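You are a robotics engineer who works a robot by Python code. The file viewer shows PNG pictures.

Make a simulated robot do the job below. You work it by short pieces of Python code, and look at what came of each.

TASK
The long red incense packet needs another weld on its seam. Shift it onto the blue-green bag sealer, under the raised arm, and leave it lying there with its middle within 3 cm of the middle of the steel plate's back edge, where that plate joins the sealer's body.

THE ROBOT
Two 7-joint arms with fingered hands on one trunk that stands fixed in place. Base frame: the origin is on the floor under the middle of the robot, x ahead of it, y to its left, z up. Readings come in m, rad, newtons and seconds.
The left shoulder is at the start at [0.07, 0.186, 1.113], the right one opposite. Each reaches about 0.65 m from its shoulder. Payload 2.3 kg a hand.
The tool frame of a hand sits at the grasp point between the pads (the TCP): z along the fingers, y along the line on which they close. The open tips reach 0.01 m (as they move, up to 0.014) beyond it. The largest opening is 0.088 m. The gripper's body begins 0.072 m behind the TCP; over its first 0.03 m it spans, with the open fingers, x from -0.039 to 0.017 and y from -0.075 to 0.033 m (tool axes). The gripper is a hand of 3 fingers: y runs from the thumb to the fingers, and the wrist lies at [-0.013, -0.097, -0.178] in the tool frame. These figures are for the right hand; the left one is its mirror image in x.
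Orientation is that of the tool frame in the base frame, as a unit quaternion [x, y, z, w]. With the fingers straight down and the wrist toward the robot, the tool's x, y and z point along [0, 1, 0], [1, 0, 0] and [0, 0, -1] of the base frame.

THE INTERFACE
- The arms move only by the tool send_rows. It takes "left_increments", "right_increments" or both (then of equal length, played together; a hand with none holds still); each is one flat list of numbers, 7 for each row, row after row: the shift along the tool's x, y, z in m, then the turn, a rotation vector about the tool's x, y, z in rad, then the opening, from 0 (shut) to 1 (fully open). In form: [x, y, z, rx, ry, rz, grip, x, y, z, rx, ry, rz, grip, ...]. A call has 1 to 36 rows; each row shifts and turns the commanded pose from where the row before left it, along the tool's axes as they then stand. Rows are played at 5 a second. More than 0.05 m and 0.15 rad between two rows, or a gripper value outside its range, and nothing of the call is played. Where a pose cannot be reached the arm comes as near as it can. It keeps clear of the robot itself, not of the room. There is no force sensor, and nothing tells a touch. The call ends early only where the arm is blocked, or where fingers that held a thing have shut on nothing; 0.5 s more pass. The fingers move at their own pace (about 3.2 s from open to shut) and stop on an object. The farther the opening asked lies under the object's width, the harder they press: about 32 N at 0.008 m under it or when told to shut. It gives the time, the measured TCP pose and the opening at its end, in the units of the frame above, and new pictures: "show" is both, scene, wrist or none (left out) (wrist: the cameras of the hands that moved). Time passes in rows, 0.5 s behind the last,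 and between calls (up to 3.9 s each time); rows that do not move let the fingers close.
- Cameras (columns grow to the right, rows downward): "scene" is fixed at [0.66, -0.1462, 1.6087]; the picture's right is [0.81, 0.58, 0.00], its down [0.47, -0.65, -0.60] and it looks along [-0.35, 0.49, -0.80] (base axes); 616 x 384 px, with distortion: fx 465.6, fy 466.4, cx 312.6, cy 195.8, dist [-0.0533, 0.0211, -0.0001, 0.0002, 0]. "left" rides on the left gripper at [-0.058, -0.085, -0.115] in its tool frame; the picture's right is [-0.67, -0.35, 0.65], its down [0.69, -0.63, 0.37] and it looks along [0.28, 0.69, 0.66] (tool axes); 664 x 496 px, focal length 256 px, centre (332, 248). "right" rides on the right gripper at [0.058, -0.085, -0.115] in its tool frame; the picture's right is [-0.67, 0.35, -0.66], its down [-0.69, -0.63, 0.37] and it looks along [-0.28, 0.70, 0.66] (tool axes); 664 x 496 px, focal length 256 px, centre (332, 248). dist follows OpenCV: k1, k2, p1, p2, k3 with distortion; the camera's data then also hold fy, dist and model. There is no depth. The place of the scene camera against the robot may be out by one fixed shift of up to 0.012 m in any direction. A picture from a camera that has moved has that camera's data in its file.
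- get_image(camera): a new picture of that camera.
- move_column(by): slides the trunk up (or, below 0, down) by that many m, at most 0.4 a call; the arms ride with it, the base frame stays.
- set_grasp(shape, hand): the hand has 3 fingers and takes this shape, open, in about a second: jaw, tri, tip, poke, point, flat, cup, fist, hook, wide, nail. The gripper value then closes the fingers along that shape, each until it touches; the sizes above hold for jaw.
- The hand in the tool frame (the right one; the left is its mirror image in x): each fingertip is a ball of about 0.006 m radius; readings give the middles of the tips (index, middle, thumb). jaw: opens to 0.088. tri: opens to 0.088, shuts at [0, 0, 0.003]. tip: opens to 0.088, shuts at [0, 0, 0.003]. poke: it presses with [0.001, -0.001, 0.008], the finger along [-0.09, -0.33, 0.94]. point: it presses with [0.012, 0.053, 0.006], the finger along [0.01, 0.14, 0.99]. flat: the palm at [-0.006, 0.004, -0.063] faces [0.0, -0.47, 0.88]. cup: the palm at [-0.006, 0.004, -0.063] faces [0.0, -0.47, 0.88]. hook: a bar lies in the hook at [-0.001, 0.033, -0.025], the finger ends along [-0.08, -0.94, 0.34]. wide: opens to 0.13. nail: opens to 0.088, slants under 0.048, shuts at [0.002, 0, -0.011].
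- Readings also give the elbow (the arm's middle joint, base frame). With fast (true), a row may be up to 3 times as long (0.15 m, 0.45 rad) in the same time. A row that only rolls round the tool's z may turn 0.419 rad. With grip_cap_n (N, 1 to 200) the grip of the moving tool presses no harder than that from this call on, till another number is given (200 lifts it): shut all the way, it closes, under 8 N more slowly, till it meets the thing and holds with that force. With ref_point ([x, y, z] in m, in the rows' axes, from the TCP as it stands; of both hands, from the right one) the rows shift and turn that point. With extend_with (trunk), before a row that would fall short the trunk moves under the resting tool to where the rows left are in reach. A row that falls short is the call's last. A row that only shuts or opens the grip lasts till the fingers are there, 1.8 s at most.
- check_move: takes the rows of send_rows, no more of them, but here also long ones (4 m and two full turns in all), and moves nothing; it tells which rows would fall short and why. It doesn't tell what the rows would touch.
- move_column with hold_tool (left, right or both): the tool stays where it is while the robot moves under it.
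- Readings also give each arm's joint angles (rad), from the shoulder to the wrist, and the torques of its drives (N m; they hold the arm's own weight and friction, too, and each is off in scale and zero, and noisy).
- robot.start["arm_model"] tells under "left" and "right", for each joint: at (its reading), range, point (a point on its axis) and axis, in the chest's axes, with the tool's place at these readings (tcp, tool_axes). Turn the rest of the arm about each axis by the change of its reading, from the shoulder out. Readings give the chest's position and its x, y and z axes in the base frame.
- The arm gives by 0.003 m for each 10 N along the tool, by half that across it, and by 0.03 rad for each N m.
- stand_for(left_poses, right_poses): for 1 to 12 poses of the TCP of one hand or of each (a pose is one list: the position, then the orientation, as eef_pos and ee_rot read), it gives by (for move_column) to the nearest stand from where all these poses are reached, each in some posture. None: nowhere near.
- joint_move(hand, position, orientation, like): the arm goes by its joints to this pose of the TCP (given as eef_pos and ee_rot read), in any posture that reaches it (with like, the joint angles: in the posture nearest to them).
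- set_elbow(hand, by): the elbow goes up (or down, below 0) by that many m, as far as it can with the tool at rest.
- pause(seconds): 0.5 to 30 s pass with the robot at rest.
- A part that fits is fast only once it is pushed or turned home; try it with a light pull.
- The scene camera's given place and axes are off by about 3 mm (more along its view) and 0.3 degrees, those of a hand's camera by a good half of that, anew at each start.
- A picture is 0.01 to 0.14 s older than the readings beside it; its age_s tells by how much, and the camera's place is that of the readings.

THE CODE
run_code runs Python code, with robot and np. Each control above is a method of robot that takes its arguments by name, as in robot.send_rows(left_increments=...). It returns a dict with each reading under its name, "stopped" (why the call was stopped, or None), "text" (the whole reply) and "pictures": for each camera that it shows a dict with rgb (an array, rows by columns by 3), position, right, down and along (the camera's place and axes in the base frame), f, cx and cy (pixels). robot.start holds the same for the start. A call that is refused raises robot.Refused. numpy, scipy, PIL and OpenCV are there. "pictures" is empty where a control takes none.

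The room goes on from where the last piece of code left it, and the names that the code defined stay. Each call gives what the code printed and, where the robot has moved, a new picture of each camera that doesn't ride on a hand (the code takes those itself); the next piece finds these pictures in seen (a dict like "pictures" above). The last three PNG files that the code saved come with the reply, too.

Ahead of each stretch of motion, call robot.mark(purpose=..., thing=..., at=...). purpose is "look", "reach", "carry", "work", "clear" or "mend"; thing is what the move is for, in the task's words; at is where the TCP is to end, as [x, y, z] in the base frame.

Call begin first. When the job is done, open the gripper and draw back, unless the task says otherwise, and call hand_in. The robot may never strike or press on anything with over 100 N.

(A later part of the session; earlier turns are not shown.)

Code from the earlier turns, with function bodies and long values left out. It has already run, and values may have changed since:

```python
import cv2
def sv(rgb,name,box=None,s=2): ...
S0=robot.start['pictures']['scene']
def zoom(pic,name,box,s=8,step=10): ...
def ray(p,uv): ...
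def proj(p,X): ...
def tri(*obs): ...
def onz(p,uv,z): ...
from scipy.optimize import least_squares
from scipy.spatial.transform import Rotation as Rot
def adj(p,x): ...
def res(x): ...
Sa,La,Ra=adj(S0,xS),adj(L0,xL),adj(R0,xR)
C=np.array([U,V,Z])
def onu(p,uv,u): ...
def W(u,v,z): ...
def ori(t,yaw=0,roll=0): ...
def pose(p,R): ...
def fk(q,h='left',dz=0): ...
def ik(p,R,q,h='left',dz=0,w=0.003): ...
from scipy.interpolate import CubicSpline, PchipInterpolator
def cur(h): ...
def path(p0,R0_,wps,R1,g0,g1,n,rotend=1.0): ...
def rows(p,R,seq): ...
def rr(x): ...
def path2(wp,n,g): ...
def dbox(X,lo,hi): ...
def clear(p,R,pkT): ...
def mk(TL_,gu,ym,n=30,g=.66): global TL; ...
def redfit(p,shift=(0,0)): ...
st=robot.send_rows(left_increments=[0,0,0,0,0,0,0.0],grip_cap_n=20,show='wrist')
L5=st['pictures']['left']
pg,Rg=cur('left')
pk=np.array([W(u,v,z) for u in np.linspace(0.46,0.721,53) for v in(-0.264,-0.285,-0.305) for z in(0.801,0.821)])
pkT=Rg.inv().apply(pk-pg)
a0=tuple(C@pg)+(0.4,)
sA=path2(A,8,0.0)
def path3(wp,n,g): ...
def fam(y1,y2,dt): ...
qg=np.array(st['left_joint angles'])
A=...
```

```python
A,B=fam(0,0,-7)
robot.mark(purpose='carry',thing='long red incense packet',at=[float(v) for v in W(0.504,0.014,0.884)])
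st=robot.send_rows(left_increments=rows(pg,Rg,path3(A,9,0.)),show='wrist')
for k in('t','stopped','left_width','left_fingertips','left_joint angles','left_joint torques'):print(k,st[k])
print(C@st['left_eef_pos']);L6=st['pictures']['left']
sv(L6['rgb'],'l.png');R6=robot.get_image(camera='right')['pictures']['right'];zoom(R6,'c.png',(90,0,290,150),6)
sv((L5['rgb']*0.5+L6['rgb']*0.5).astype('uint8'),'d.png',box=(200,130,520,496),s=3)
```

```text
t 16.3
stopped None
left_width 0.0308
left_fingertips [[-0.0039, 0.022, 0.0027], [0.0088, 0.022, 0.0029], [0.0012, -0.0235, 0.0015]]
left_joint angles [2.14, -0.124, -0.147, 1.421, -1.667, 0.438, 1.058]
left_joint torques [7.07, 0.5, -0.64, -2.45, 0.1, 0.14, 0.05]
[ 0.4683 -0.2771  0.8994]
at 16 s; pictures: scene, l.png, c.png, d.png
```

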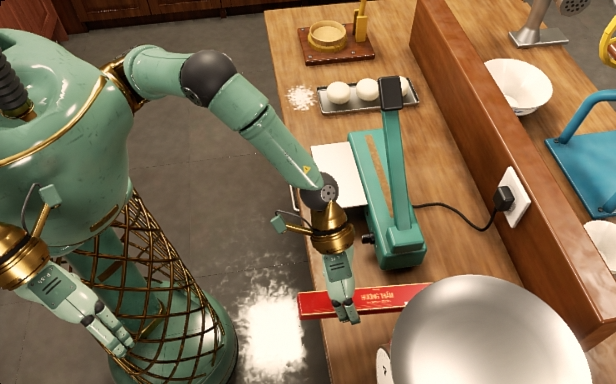

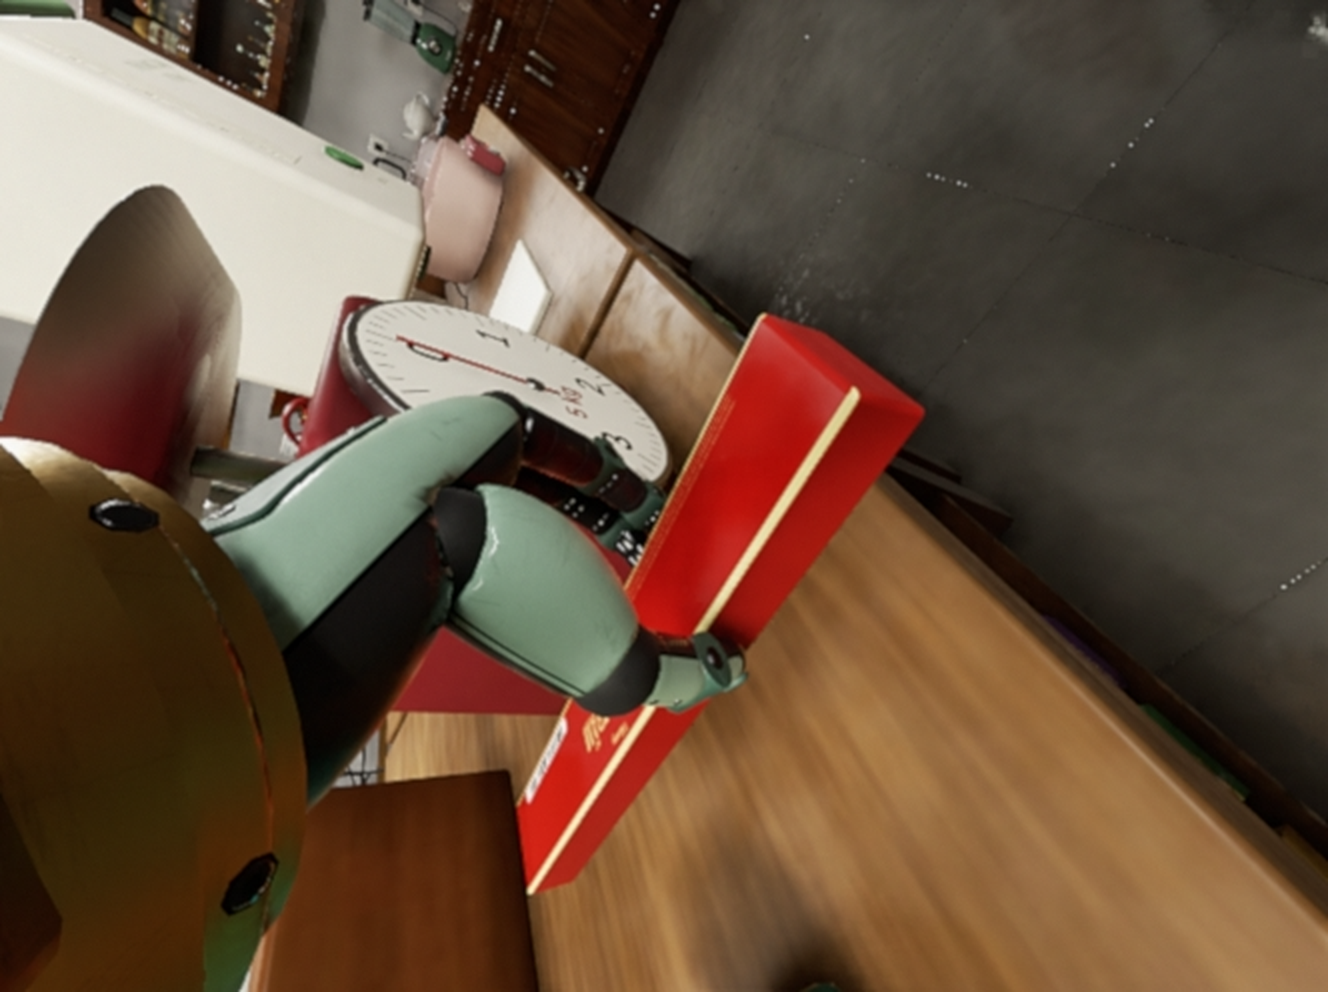

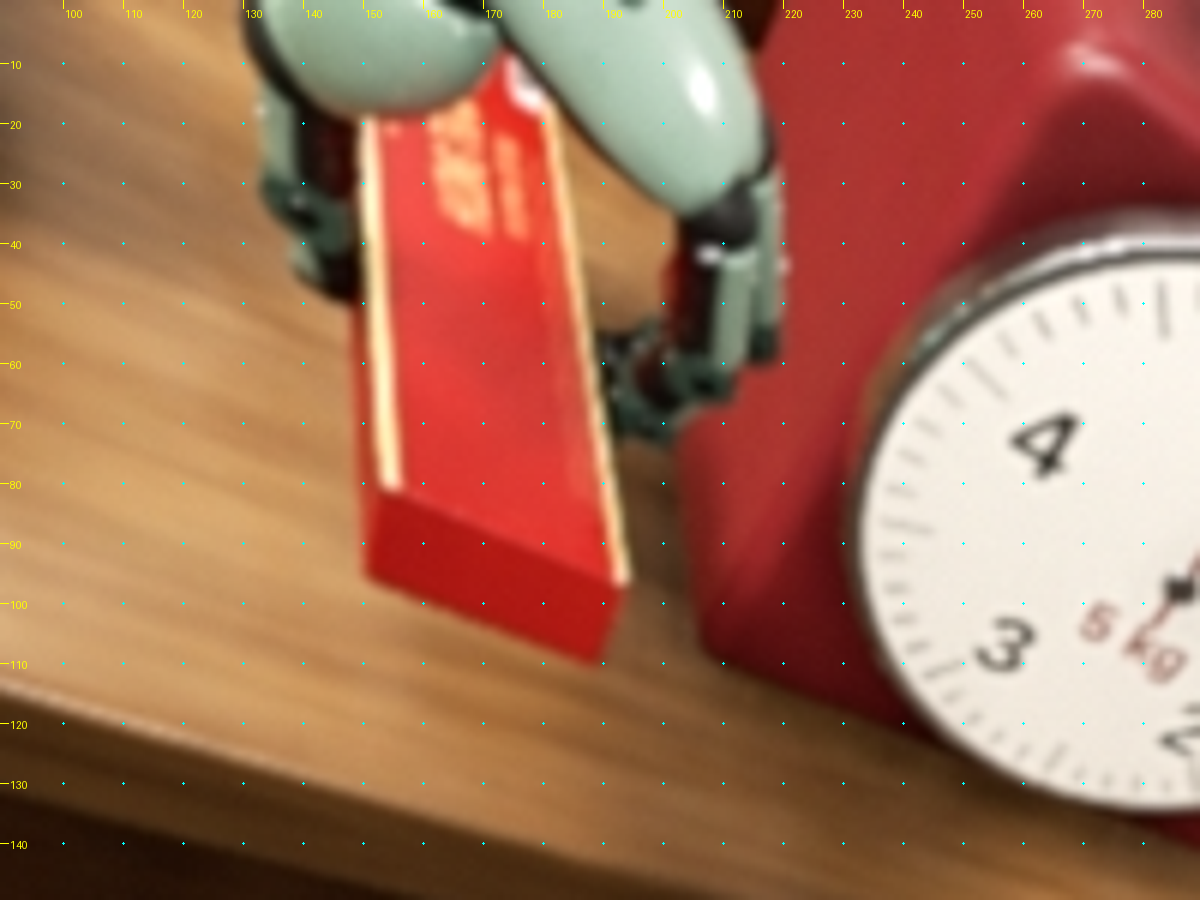

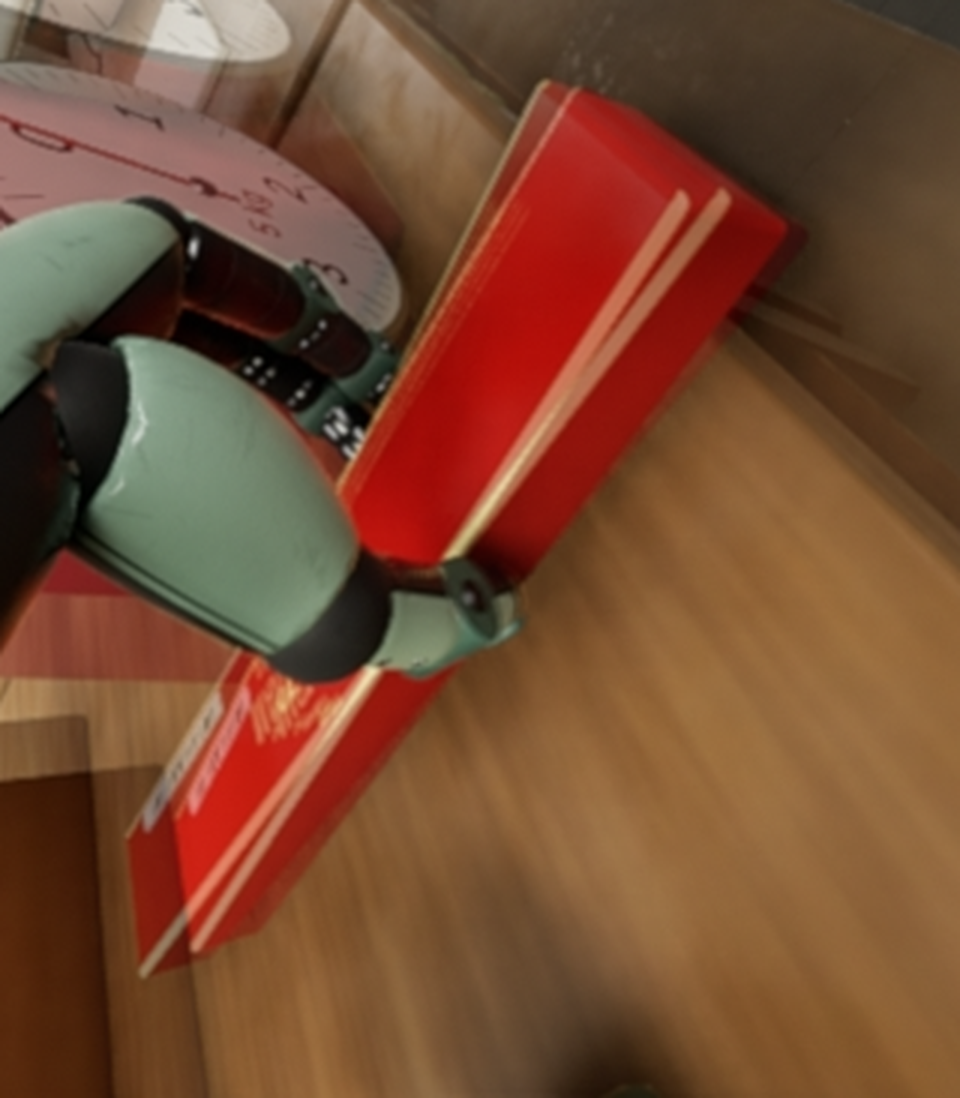

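```python
r=robot.get_image(camera='left');L7=r['pictures']['left'];print({k:v for k,v in r.items() if k!='pictures'})
sv((L7['rgb']*0.5+L6['rgb']*0.5).astype('uint8'),'d.png',box=(200,130,520,496),s=3)
zoom(L7,'b.png',(235,140,485,470),4)
mod=np.array([[-.1305,-.0205,.01],[-.1305,.0205,.01],[-.1305,.0205,-.01],[.1305,.0205,.01],[.1305,-.0205,.01],[.1305,.0205,-.01]])
def fitpk(obs,x0):
    def f(x):
        Rm=Rot.from_euler('xyz',x[3:],degrees=True)
        return np.concatenate([proj(p,C.T@(Rm.apply(m_)+x[:3]))-uv for p,m_,uv in obs])
    s=least_squares(f,x0,x_scale=[.001]*3+[1]*3);return s.x,np.abs(s.fun).max()
o5=[(L5,m_,np.array(uv)/2-.5) for m_,uv in zip(mod,[(785,317),(888,391),(940,414),(495,913),(483,818),(540,898)])]
o6=[(L6,m_,np.array(uv)/2-.5) for m_,uv in zip(mod,[(762,313),(860,393),(925,410),(530,895),(515,804),(572,881)])]
print(fitpk(o5,[0.59,-0.285,0.811,0,0,0]));print(fitpk(o6,[0.52,-0.277,0.89,0,5,0]))
pl,Rl=cur('left');print((Rl*ori(17).inv()).as_rotvec(degrees=True)@C.T)
```

```text
{'stopped': None, 'text': 'taken', 'taken': ''}
(array([ 0.5911, -0.2881,  0.8098, -1.1365, -1.4543,  1.6819]), np.float64(1.7914101998978822))
(array([ 0.5216, -0.2808,  0.8856, -0.3568,  8.0192, -0.0747]), np.float64(1.2322136745908665))
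[-0.1386  3.4987  0.1041]
at 16 s; pictures: d.png, b.png
```

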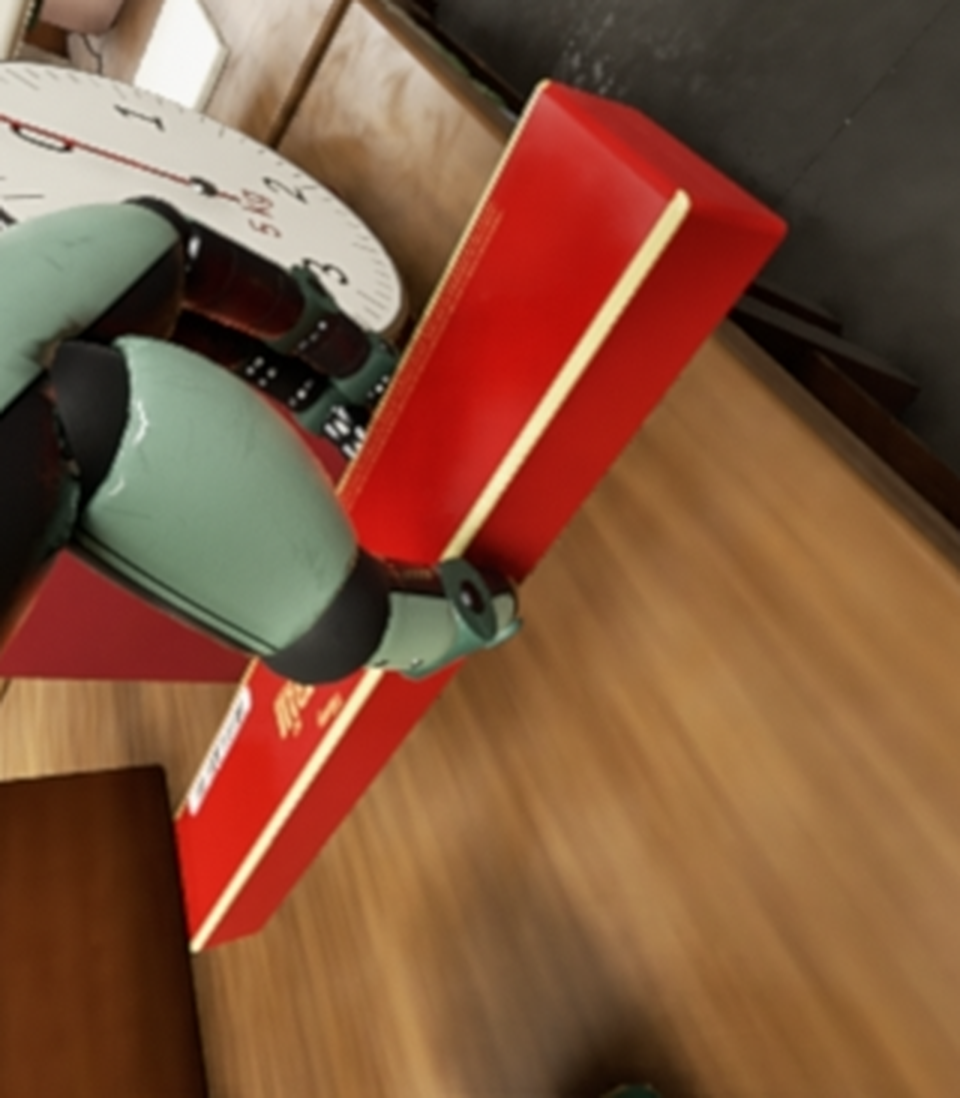

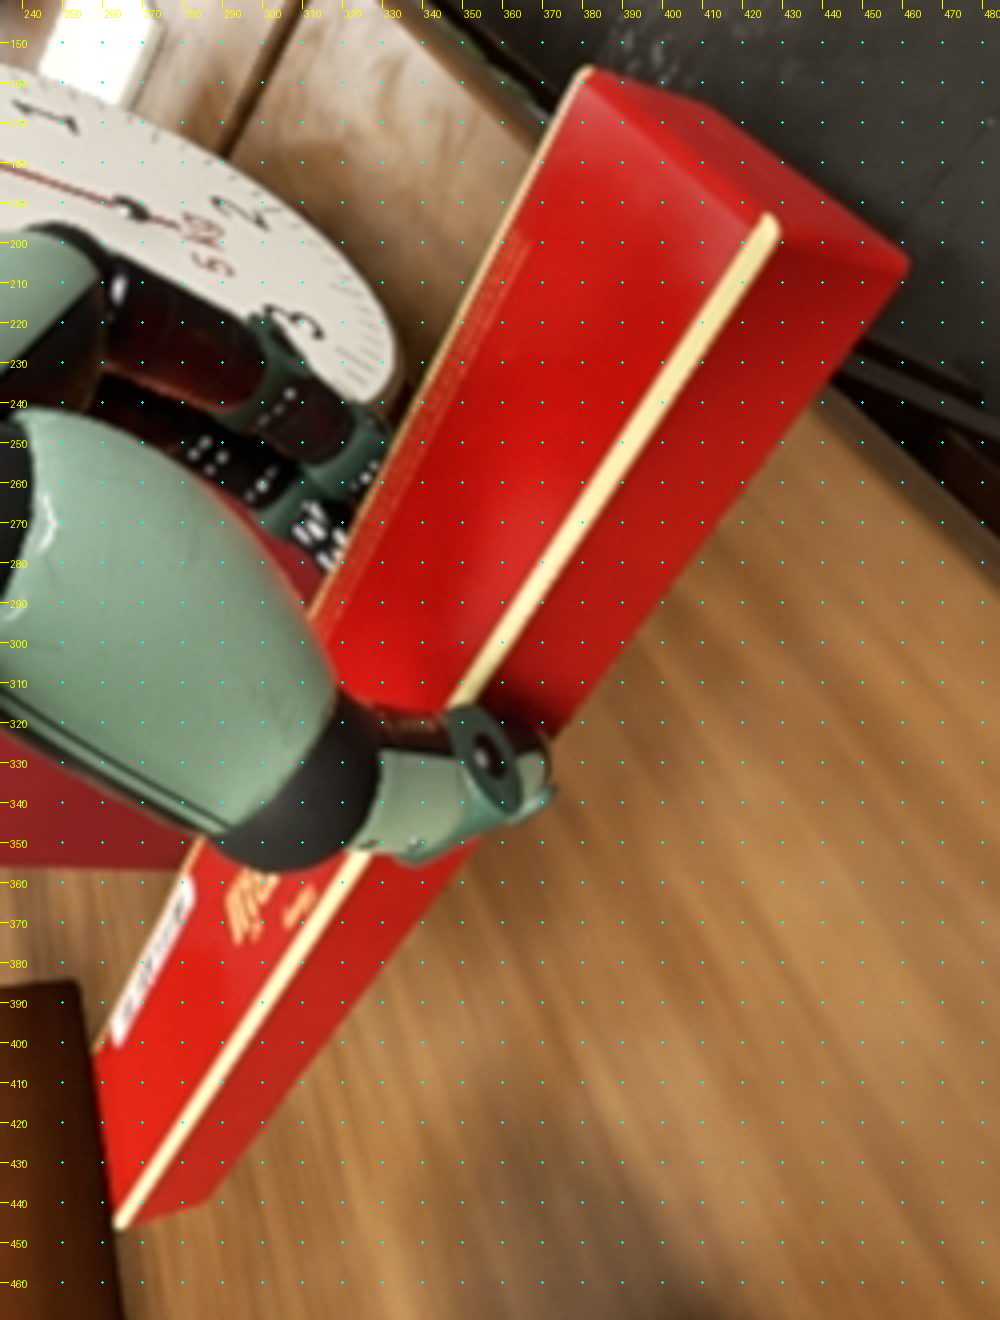

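```python
x5,_=fitpk(o5,[0.59,-0.285,0.811,0,0,0]);x6,_=fitpk(o6,[0.52,-0.277,0.89,0,5,0])
RC=Rot.from_matrix(C.T)
def inhand(x,p,R):return R.inv().apply(C.T@x[:3]-p),R.inv()*RC*Rot.from_euler('xyz',x[3:],degrees=True)
t5,r5=inhand(x5,pg,Rg);t6,r6=inhand(x6,pl,Rl)
pkT6=(r6*r5.inv()).apply(pkT-t5)+t6
def ends(p,R,T):
    X=(R.apply(T)+p)@C.T;return np.round(X[:6].mean(0),4),np.round(X[-6:].mean(0),4)
print(ends(pl,Rl,pkT6))
b0=tuple(C@pl)+(0.1,-3.5)
B1=[b0,(0.40,-0.255,0.938,0,-6),(0.364,-0.212,0.944,0,-6),(0.362,-0.155,0.944,0,-6),(0.384,-0.075,0.945,0,-6),(0.45,-0.012,0.933,0.6,-1),(0.504,0.014,0.905,1.2,5.5)]
al=path3(B1,26,0.)
print(robot.check_move(left_increments=rows(pl,Rl,al))['text'])
q=np.array(st['left_joint angles'])
for p_,R_,g in al:
    q,e=ik(p_,R_,q);print(np.round(C@p_,3),round(e,4),np.round(q[[3,5]],2),clear(p_,R_,pkT6),ends(p_,R_,pkT6)[1])
print(ends(p_,R_,pkT6))
```

```text
(array([ 0.3926, -0.2733,  0.9084]), array([ 0.65  , -0.2812,  0.8654]))
every row is in reach
left fingertips at the last pose, as now bent (base frame): [[0.362, 0.349, 0.901], [0.37, 0.357, 0.905], [0.332, 0.384, 0.903]]
[ 0.462 -0.277  0.904] 0.0 [1.41 0.46] [0.068 0.186 0.068 0.08  0.054] [ 0.643  -0.281   0.8691]
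[ 0.453 -0.276  0.91 ] 0.0 [1.46 0.46] [0.067 0.186 0.067 0.079 0.054] [ 0.6341 -0.28    0.8738]
[ 0.443 -0.274  0.917] 0.0 [1.52 0.45] [0.066 0.185 0.066 0.077 0.057] [ 0.6234 -0.2779  0.8792]
[ 0.431 -0.27   0.924] 0.0 [1.59 0.44] [0.064 0.182 0.062 0.074 0.06 ] [ 0.6116 -0.2743  0.8848]
[ 0.419 -0.265  0.931] 0.0 [1.67 0.43] [0.059 0.178 0.058 0.07  0.065] [ 0.5989 -0.2692  0.8901]
[ 0.406 -0.258  0.936] 0.0 [1.75 0.42] [0.054 0.172 0.051 0.064 0.072] [ 0.5858 -0.2627  0.8945]
[ 0.392 -0.25   0.94 ] 0.0001 [1.85 0.41] [0.047 0.164 0.043 0.057 0.08 ] [ 0.5721 -0.2542  0.8977]
[ 0.376 -0.236  0.942] 0.0001 [1.97 0.44] [0.036 0.151 0.033 0.05  0.094] [ 0.5564 -0.2401  0.9004]
[ 0.365 -0.218  0.944] 0.0 [2.09 0.5 ] [0.029 0.134 0.029 0.046 0.112] [ 0.5452 -0.2223  0.902 ]
[ 0.363 -0.199  0.944] 0.0 [2.18 0.55] [0.028 0.115 0.028 0.042 0.131] [ 0.5431 -0.2031  0.9021]
[ 0.362 -0.177  0.944] 0.0 [2.27 0.61] [0.028 0.093 0.029 0.04  0.154] [ 0.5423 -0.181   0.9021]
[ 0.362 -0.154  0.944] 0.0 [2.35 0.66] [0.028 0.072 0.03  0.04  0.176] [ 0.542  -0.1585  0.9021]
[ 0.364 -0.132  0.944] 0.0 [2.41 0.7 ] [0.027 0.051 0.028 0.038 0.198] [ 0.5444 -0.1362  0.9023]
[ 0.37  -0.109  0.945] 0.0 [2.45 0.74] [0.025 0.033 0.025 0.033 0.221] [ 0.5502 -0.1137  0.9026]
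[ 0.378 -0.088  0.945] 0.0 [2.46 0.76] [0.023 0.024 0.036 0.026 0.242] [ 0.5579 -0.0928  0.903 ]
[ 0.387 -0.07   0.945] 0.0 [2.45 0.78] [0.023 0.025 0.051 0.024 0.26 ] [ 0.5665 -0.0746  0.9031]
[ 0.399 -0.054  0.944] 0.0 [2.42 0.8 ] [0.024 0.028 0.067 0.027 0.277] [ 0.579  -0.058   0.9037]
[ 0.414 -0.039  0.941] 0.0 [2.38 0.82] [0.025 0.031 0.082 0.034 0.292] [ 0.5947 -0.0428  0.9048]
[ 0.429 -0.026  0.938] 0.0 [2.33 0.83] [0.026 0.034 0.095 0.041 0.305] [ 0.6113 -0.0295  0.9059]
[ 0.444 -0.016  0.935] 0.0 [2.27 0.84] [0.027 0.036 0.106 0.046 0.316] [ 0.6269 -0.0185  0.9067]
[ 0.457 -0.007  0.931] 0.0 [2.22 0.85] [0.027 0.036 0.115 0.052 0.325] [ 0.6406 -0.0097  0.9069]
[ 0.469 -0.001  0.925] 0.0 [2.18 0.86] [0.026 0.034 0.123 0.057 0.332] [ 0.6532 -0.0025  0.9059]
[0.48  0.005 0.92 ] 0.0 [2.14 0.86] [0.025 0.032 0.129 0.063 0.338] [0.6646 0.0034 0.9043]
[0.49  0.009 0.914] 0.0 [2.1  0.86] [0.024 0.028 0.133 0.068 0.342] [0.6745 0.0079 0.9025]
[0.498 0.012 0.909] 0.0 [2.07 0.85] [0.022 0.025 0.137 0.073 0.346] [0.6826 0.0112 0.901 ]
[0.504 0.014 0.905] 0.0 [2.04 0.85] [0.02  0.022 0.139 0.076 0.348] [0.6888 0.0135 0.8998]
(array([0.4278, 0.0163, 0.9021]), array([0.6888, 0.0135, 0.8998]))
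at 16 s; pictures: scene
```

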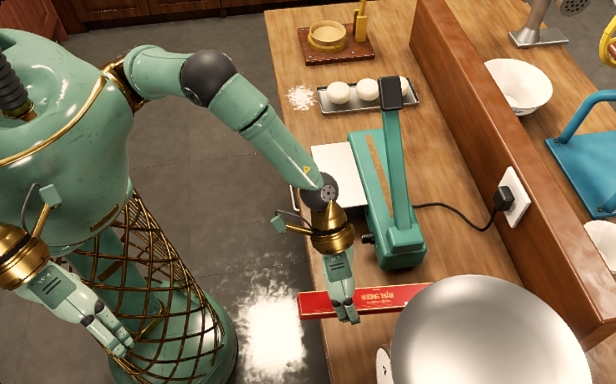

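```python
def sag(p):
    a=L6['rgb'][405:440,270:292];b=p['rgb'][375:470,240:340]
    m=cv2.matchTemplate(b,a,cv2.TM_CCOEFF_NORMED);_,v,_,l=cv2.minMaxLoc(m)
    im=p['rgb'].astype(float);xs=np.where((im[420,230:380,0]>3*im[420,230:380,1])&(im[420,230:380,0]>120))[0]+230
    return (l[0]-30,l[1]-30),round(v,2),xs.mean()
s0=sag(L6);print(s0,sag(L5))
robot.mark(purpose='carry',thing='long red incense packet',at=[float(v) for v in W(0.504,0.014,0.884)])
rr_=rows(pl,Rl,al)
st=robot.send_rows(left_increments=rr_[:12*7],show='wrist')
L8=st['pictures']['left'];s8=sag(L8);print(st['stopped'],C@st['left_eef_pos'],st['left_width'],st['left_joint angles'],s8)
c=robot.check_move(left_increments=rr_[12*7:])['text'];print(c)
sv(L8['rgb'],'l0.png')
if not st['stopped'] and abs(s8[2]-s0[2])<6 and c.startswith('every'):
    st=robot.send_rows(left_increments=rr_[12*7:],show='both')
    L9=st['pictures']['left'];S9=st['pictures']['scene'];print(st['text'],C@st['left_eef_pos'],sag(L9))
    sv(L9['rgb'],'l.png');zoom(S9,'a.png',(270,90,450,240),6)
```

```text
((0, 0), 1.0, np.float64(279.79411764705884)) ((10, -25), 0.92, np.float64(265.2368421052632))
None [ 0.3626 -0.1546  0.9454] 0.0308 [2.71, -0.112, -0.147, 2.372, -1.133, 0.569, 0.337] ((3, 0), 0.98, np.float64(283.3939393939394))
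every row is in reach
left fingertips at the last pose, as now bent (base frame): [[0.362, 0.349, 0.901], [0.37, 0.357, 0.905], [0.331, 0.383, 0.903]]
t: 23.2
left_eef_pos: [0.3492, 0.3661, 0.9056]
left_ee_rot: [0.902, 0.386, 0.178, -0.077]
left_width: 0.0308
left_shape: jaw
left_fingertips: [[-0.0039, 0.022, 0.0027], [0.0088, 0.022, 0.0029], [-0.0004, -0.024, 0.0019]]
left_joint angles: [2.574, 0.508, -0.759, 2.054, -1.553, 0.74, -0.077]
left_joint torques: [3.55, -3.51, 0.34, -1.49, 0.06, 0.4, 0.05]
left_elbow: [0.1899, 0.3093, 1.2672]
right_eef_pos: [0.3133, -0.1266, 1.0377]
right_ee_rot: [0.707, 0.707, -0.001, 0.0]
right_width: 0.0876
right_shape: jaw
right_fingertips: [[0.0045, 0.049, 0.0014], [-0.0096, 0.0498, 0.0029], [-0.0002, -0.0501, 0.0008]]
right_joint angles: [2.616, 0.843, 1.121, 2.51, 1.613, 1.276, -1.543]
right_joint torques: [3.43, -0.92, 2.03, -2.12, -0.41, -0.03, 0.14]
right_elbow: [0.1666, -0.3436, 1.2521]
left joints allow a turn about the tool's z of: [2.967, -6.283]
trunk travel left (down, up): [-0.671, 0.169]
chest position: [0.0035, 0.0016, 1.1135]
chest axes: [[1.0, 0.0, -0.0035], [0.0, 1.0, -0.0012], [0.0035, 0.0012, 1.0]] [0.5058 0.012  0.9056] ((20, -27), 0.96, np.float64(282.27777777777777))
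at 23 s; pictures: scene, l0.png, l.png, a.png
```

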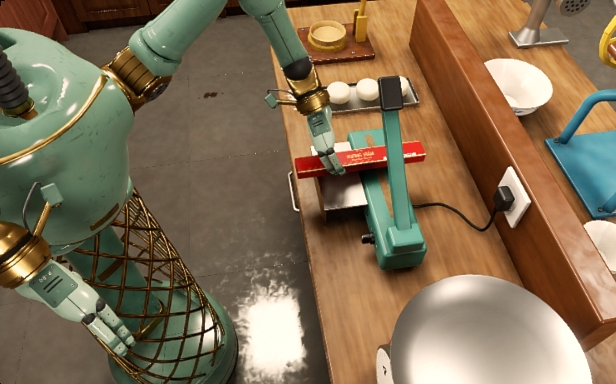

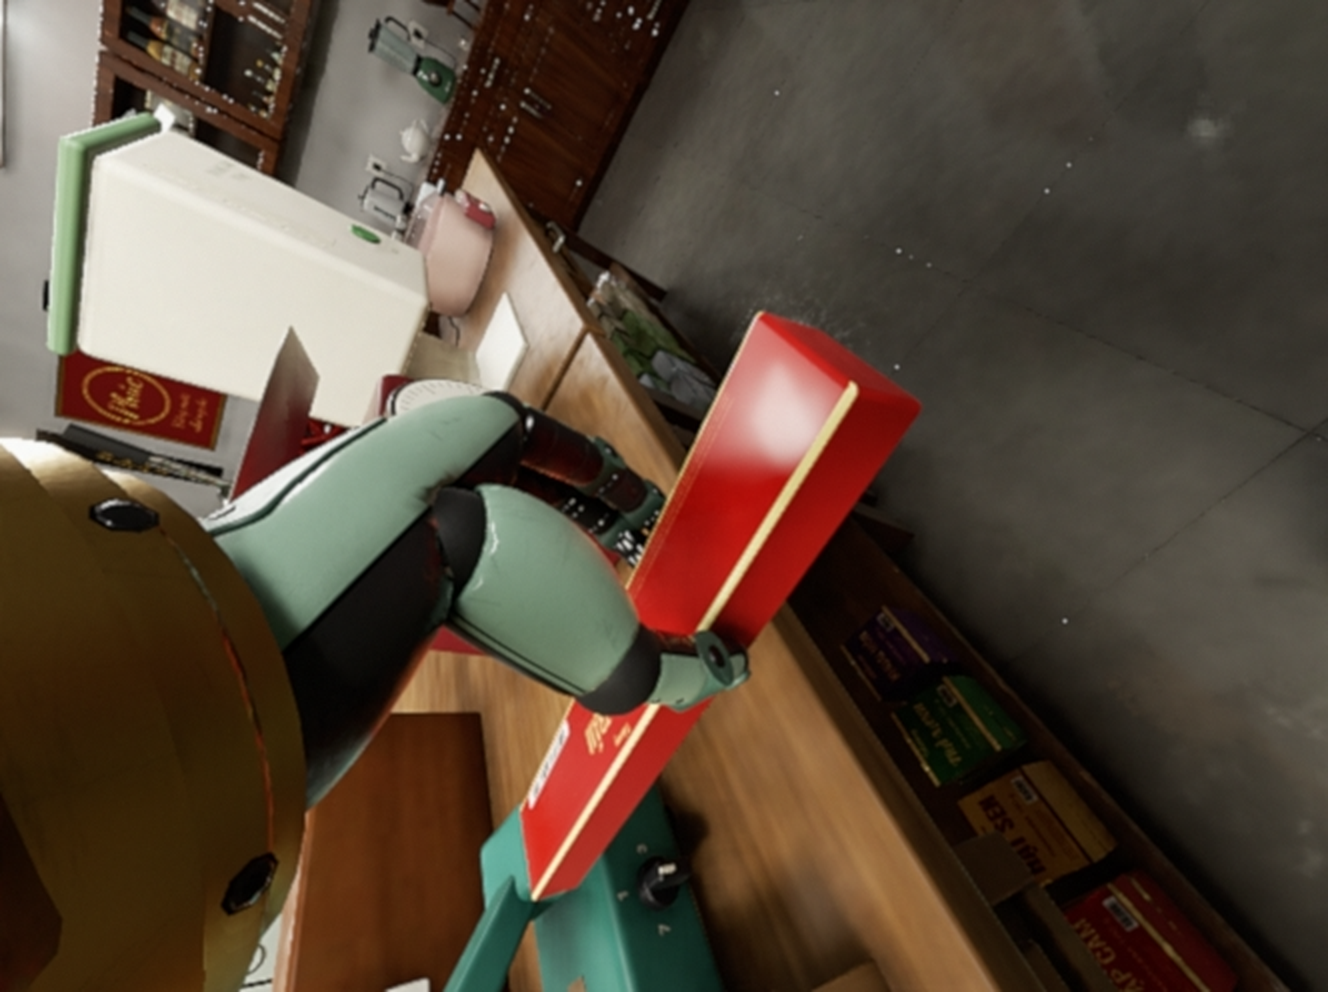

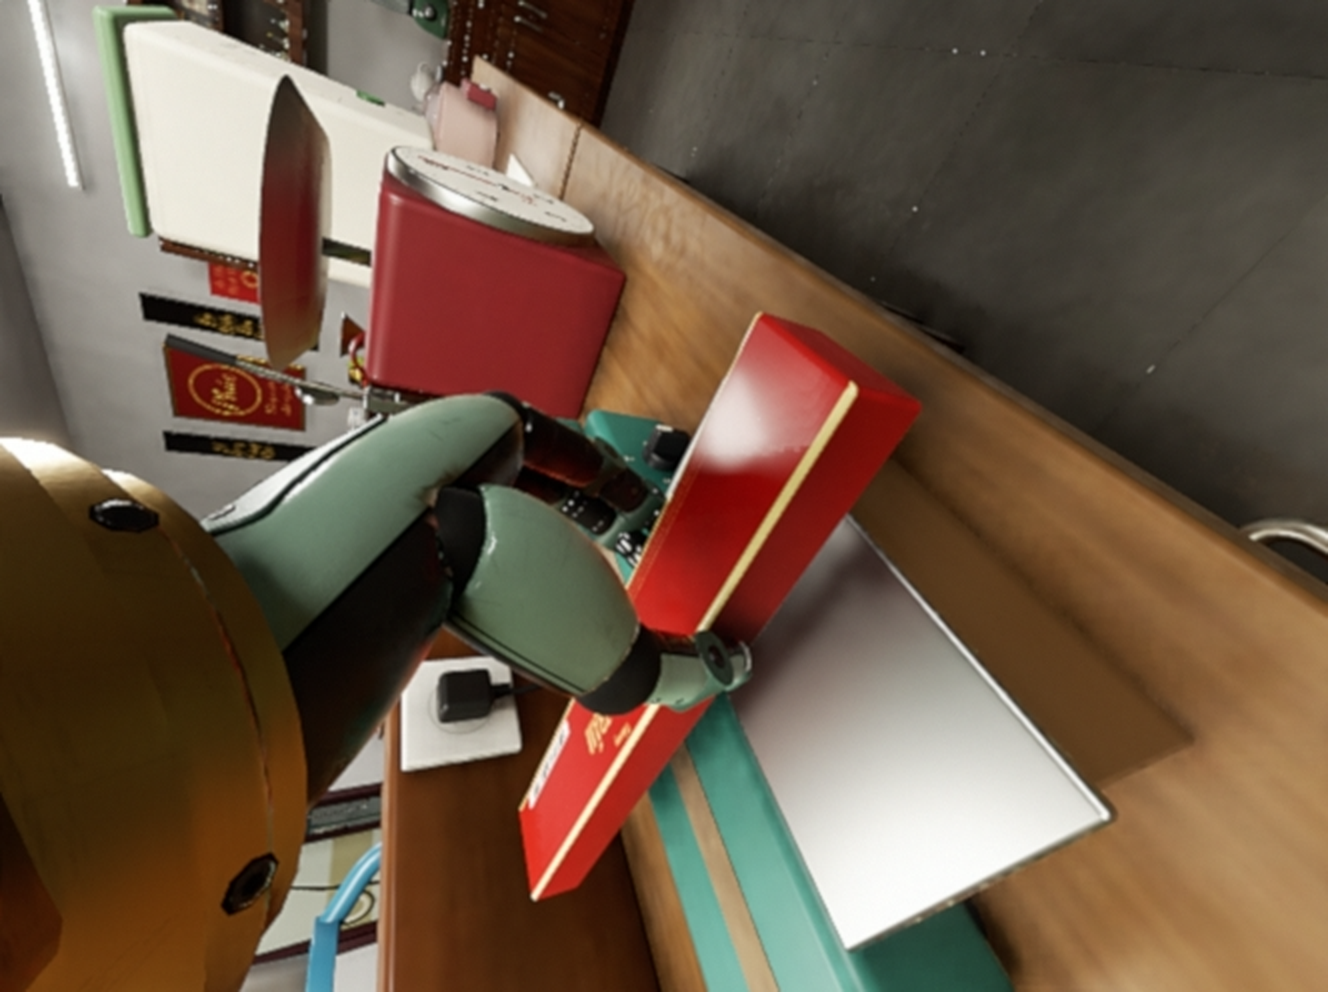

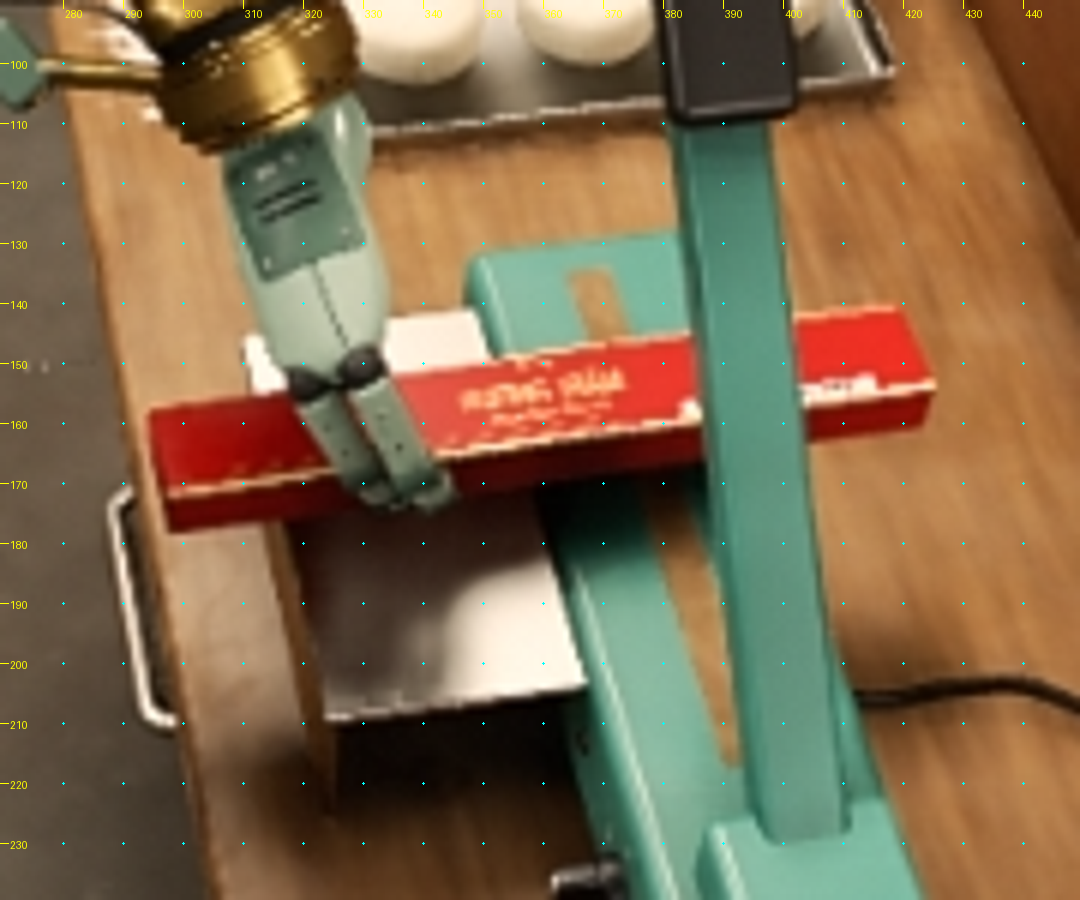

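```python
h=lambda uv:np.array(uv)/2-.5
for k,o in {'pl_fl':[(L9,h((1113,816))),(Sa,(310,145.7)),(La,(440.5,411))],'pl_bl':[(L9,h((847,949))),(Sa,(349,141))],
 'nl':[(L9,h((857,388))),(Sa,(294,157.7))],'nr':[(L9,h((759,312))),(Sa,(297,172.3))],'fl':[(L9,h((535,901))),(Sa,(419.5,140.3))],'fr':[(L9,h((518,808))),(Sa,(425.5,154))]}.items():
    X,e=tri(*o);print(k,C@X,np.array(e).ravel())
pl,Rl=cur('left')
o9=[(L9,m_,h(uv)) for m_,uv in zip(mod,[(759,312),(857,388),(921,406),(535,901),(518,808),(578,889)])]
x9,e=fitpk(o9,[0.558,0.014,0.9,0,0,0]);print(x9,e)
t9,r9=inhand(x9,pl,Rl);pkT9=(r9*r5.inv()).apply(pkT-t5)+t9;print(ends(pl,Rl,pkT9))
for t in st['left_fingertips']:print(C@(pl+Rl.apply(t)))
```

```text
pl_fl [0.4715 0.098  0.8676] [-0.5  2.7 -0.4  0.3 -0.1 -0.4]
pl_bl [0.5572 0.0974 0.8678] [-0.6  1.6 -0.2  0.4]
nl [0.4293 0.0302 0.9134] [-0.6  0.9 -0.2  0.1]
nr [ 0.4301 -0.0074  0.9133] [-0.1  0.2 -0.1  0. ]
fl [0.6887 0.0364 0.9112] [-0.5  0.8 -0.1  0.3]
fr [ 0.6883 -0.0031  0.913 ] [-0.5  0.7 -0.1  0.4]
[ 0.5614  0.0105  0.8991  0.2871 -0.4615  2.1207] 1.2012382085403601
(array([0.4303, 0.0129, 0.9027]), array([0.6913, 0.0151, 0.898 ]))
[ 0.5037 -0.0101  0.9016]
[ 0.5156 -0.0098  0.9062]
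[0.5056 0.036  0.9037]
at 23 s; pictures: none, as the robot has not moved
```

```python
T=W(0.5045,0.012,0.8825)
robot.mark(purpose='carry',thing='long red incense packet',at=[float(v) for v in T])
st=robot.send_rows(left_increments=rows(pl,Rl,path(pl,Rl,[T],Rl,0.,0.,5)),show='both')
for k in('t','stopped','left_width','left_fingertips','left_joint torques'):print(k,st[k])
print(C@st['left_eef_pos']);L10=st['pictures']['left'];print(sag(L10))
sv(L10['rgb'],'l.png');zoom(st['pictures']['scene'],'a.png',(270,90,450,240),6)
```

```text
t 24.5
stopped None
left_width 0.0309
left_fingertips [[-0.0054, 0.0227, 0.0032], [0.0098, 0.0225, 0.0029], [-0.0004, -0.024, 0.0019]]
left_joint torques [4.0, -3.23, 0.15, -0.98, 0.0, 0.36, 0.05]
[0.5037 0.012  0.8822]
((19, -28), 0.97, np.float64(279.02702702702703))
at 25 s; pictures: scene, l.png, a.png
```

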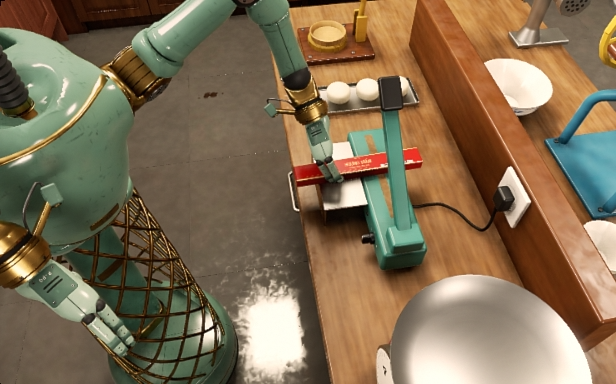

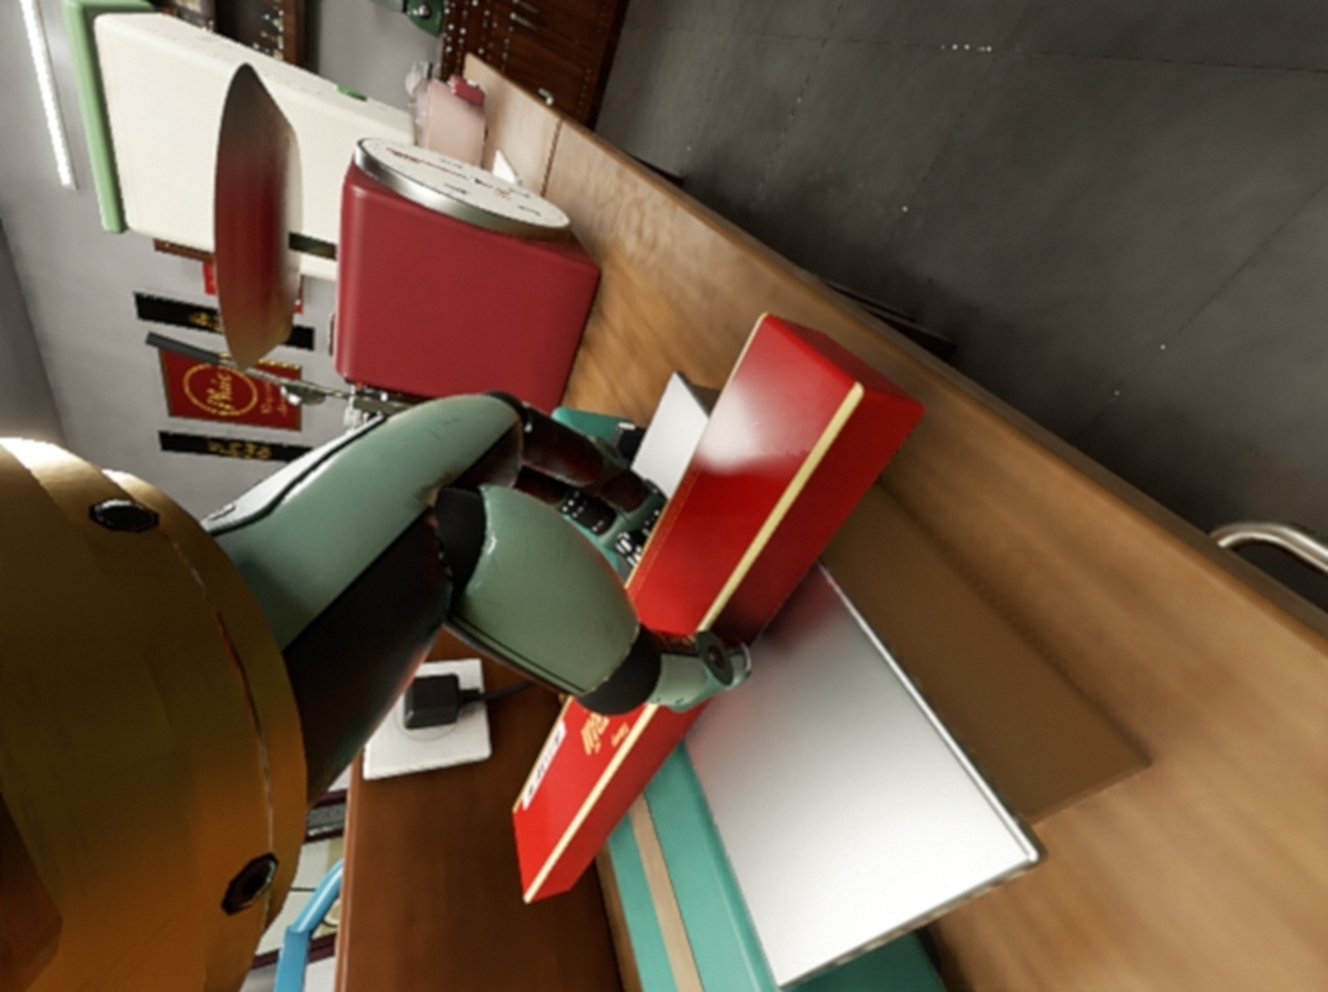

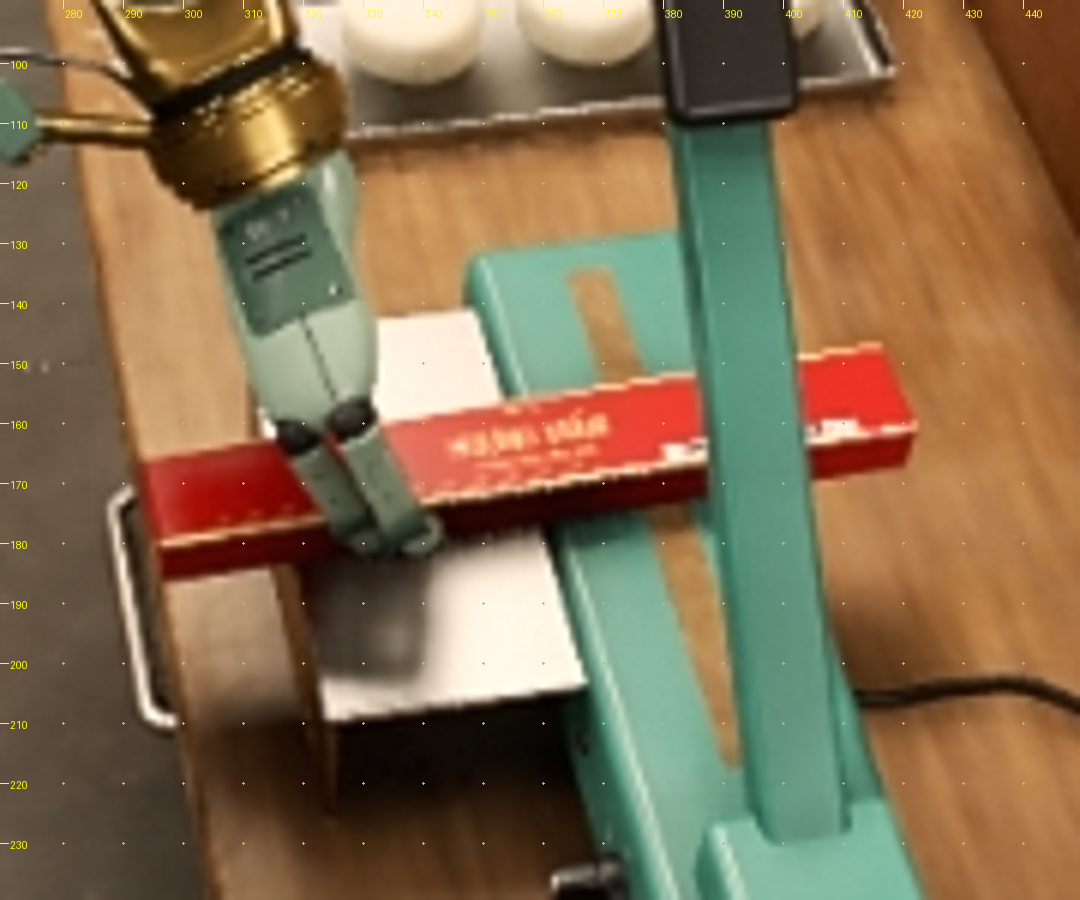

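```python
pl,Rl=cur('left');T=W(0.44,0.02,1.03)
r_=[0,0,0,0,0,0,0.72]+rows(pl,Rl,path(pl,Rl,[W(0.495,0.012,0.93),T],ori(10,1),0.72,1.0,11))
c=robot.check_move(left_increments=r_)['text'];print(c)
if c.startswith('every'):
    robot.mark(purpose='clear',thing='long red incense packet',at=[float(v) for v in T])
    st=robot.send_rows(left_increments=r_,show='both')
    print(st['stopped'],st['left_width'],C@st['left_eef_pos'])
    L11=st['pictures']['left'];S11=st['pictures']['scene']
    sv(L11['rgb'],'l.png');zoom(S11,'a.png',(270,90,450,240),6)
    sv(np.clip(np.abs(S11['rgb'].astype(int)-S0['rgb'])*3,0,255).astype('uint8'),'d.png')
```

```text
every row is in reach
left fingertips at the last pose, as now bent (base frame): [[0.308, 0.307, 1.026], [0.319, 0.318, 1.028], [0.279, 0.343, 1.027]]
None 0.0821 [0.4406 0.0206 1.027 ]
at 29 s; pictures: scene, l.png, a.png, d.png
```

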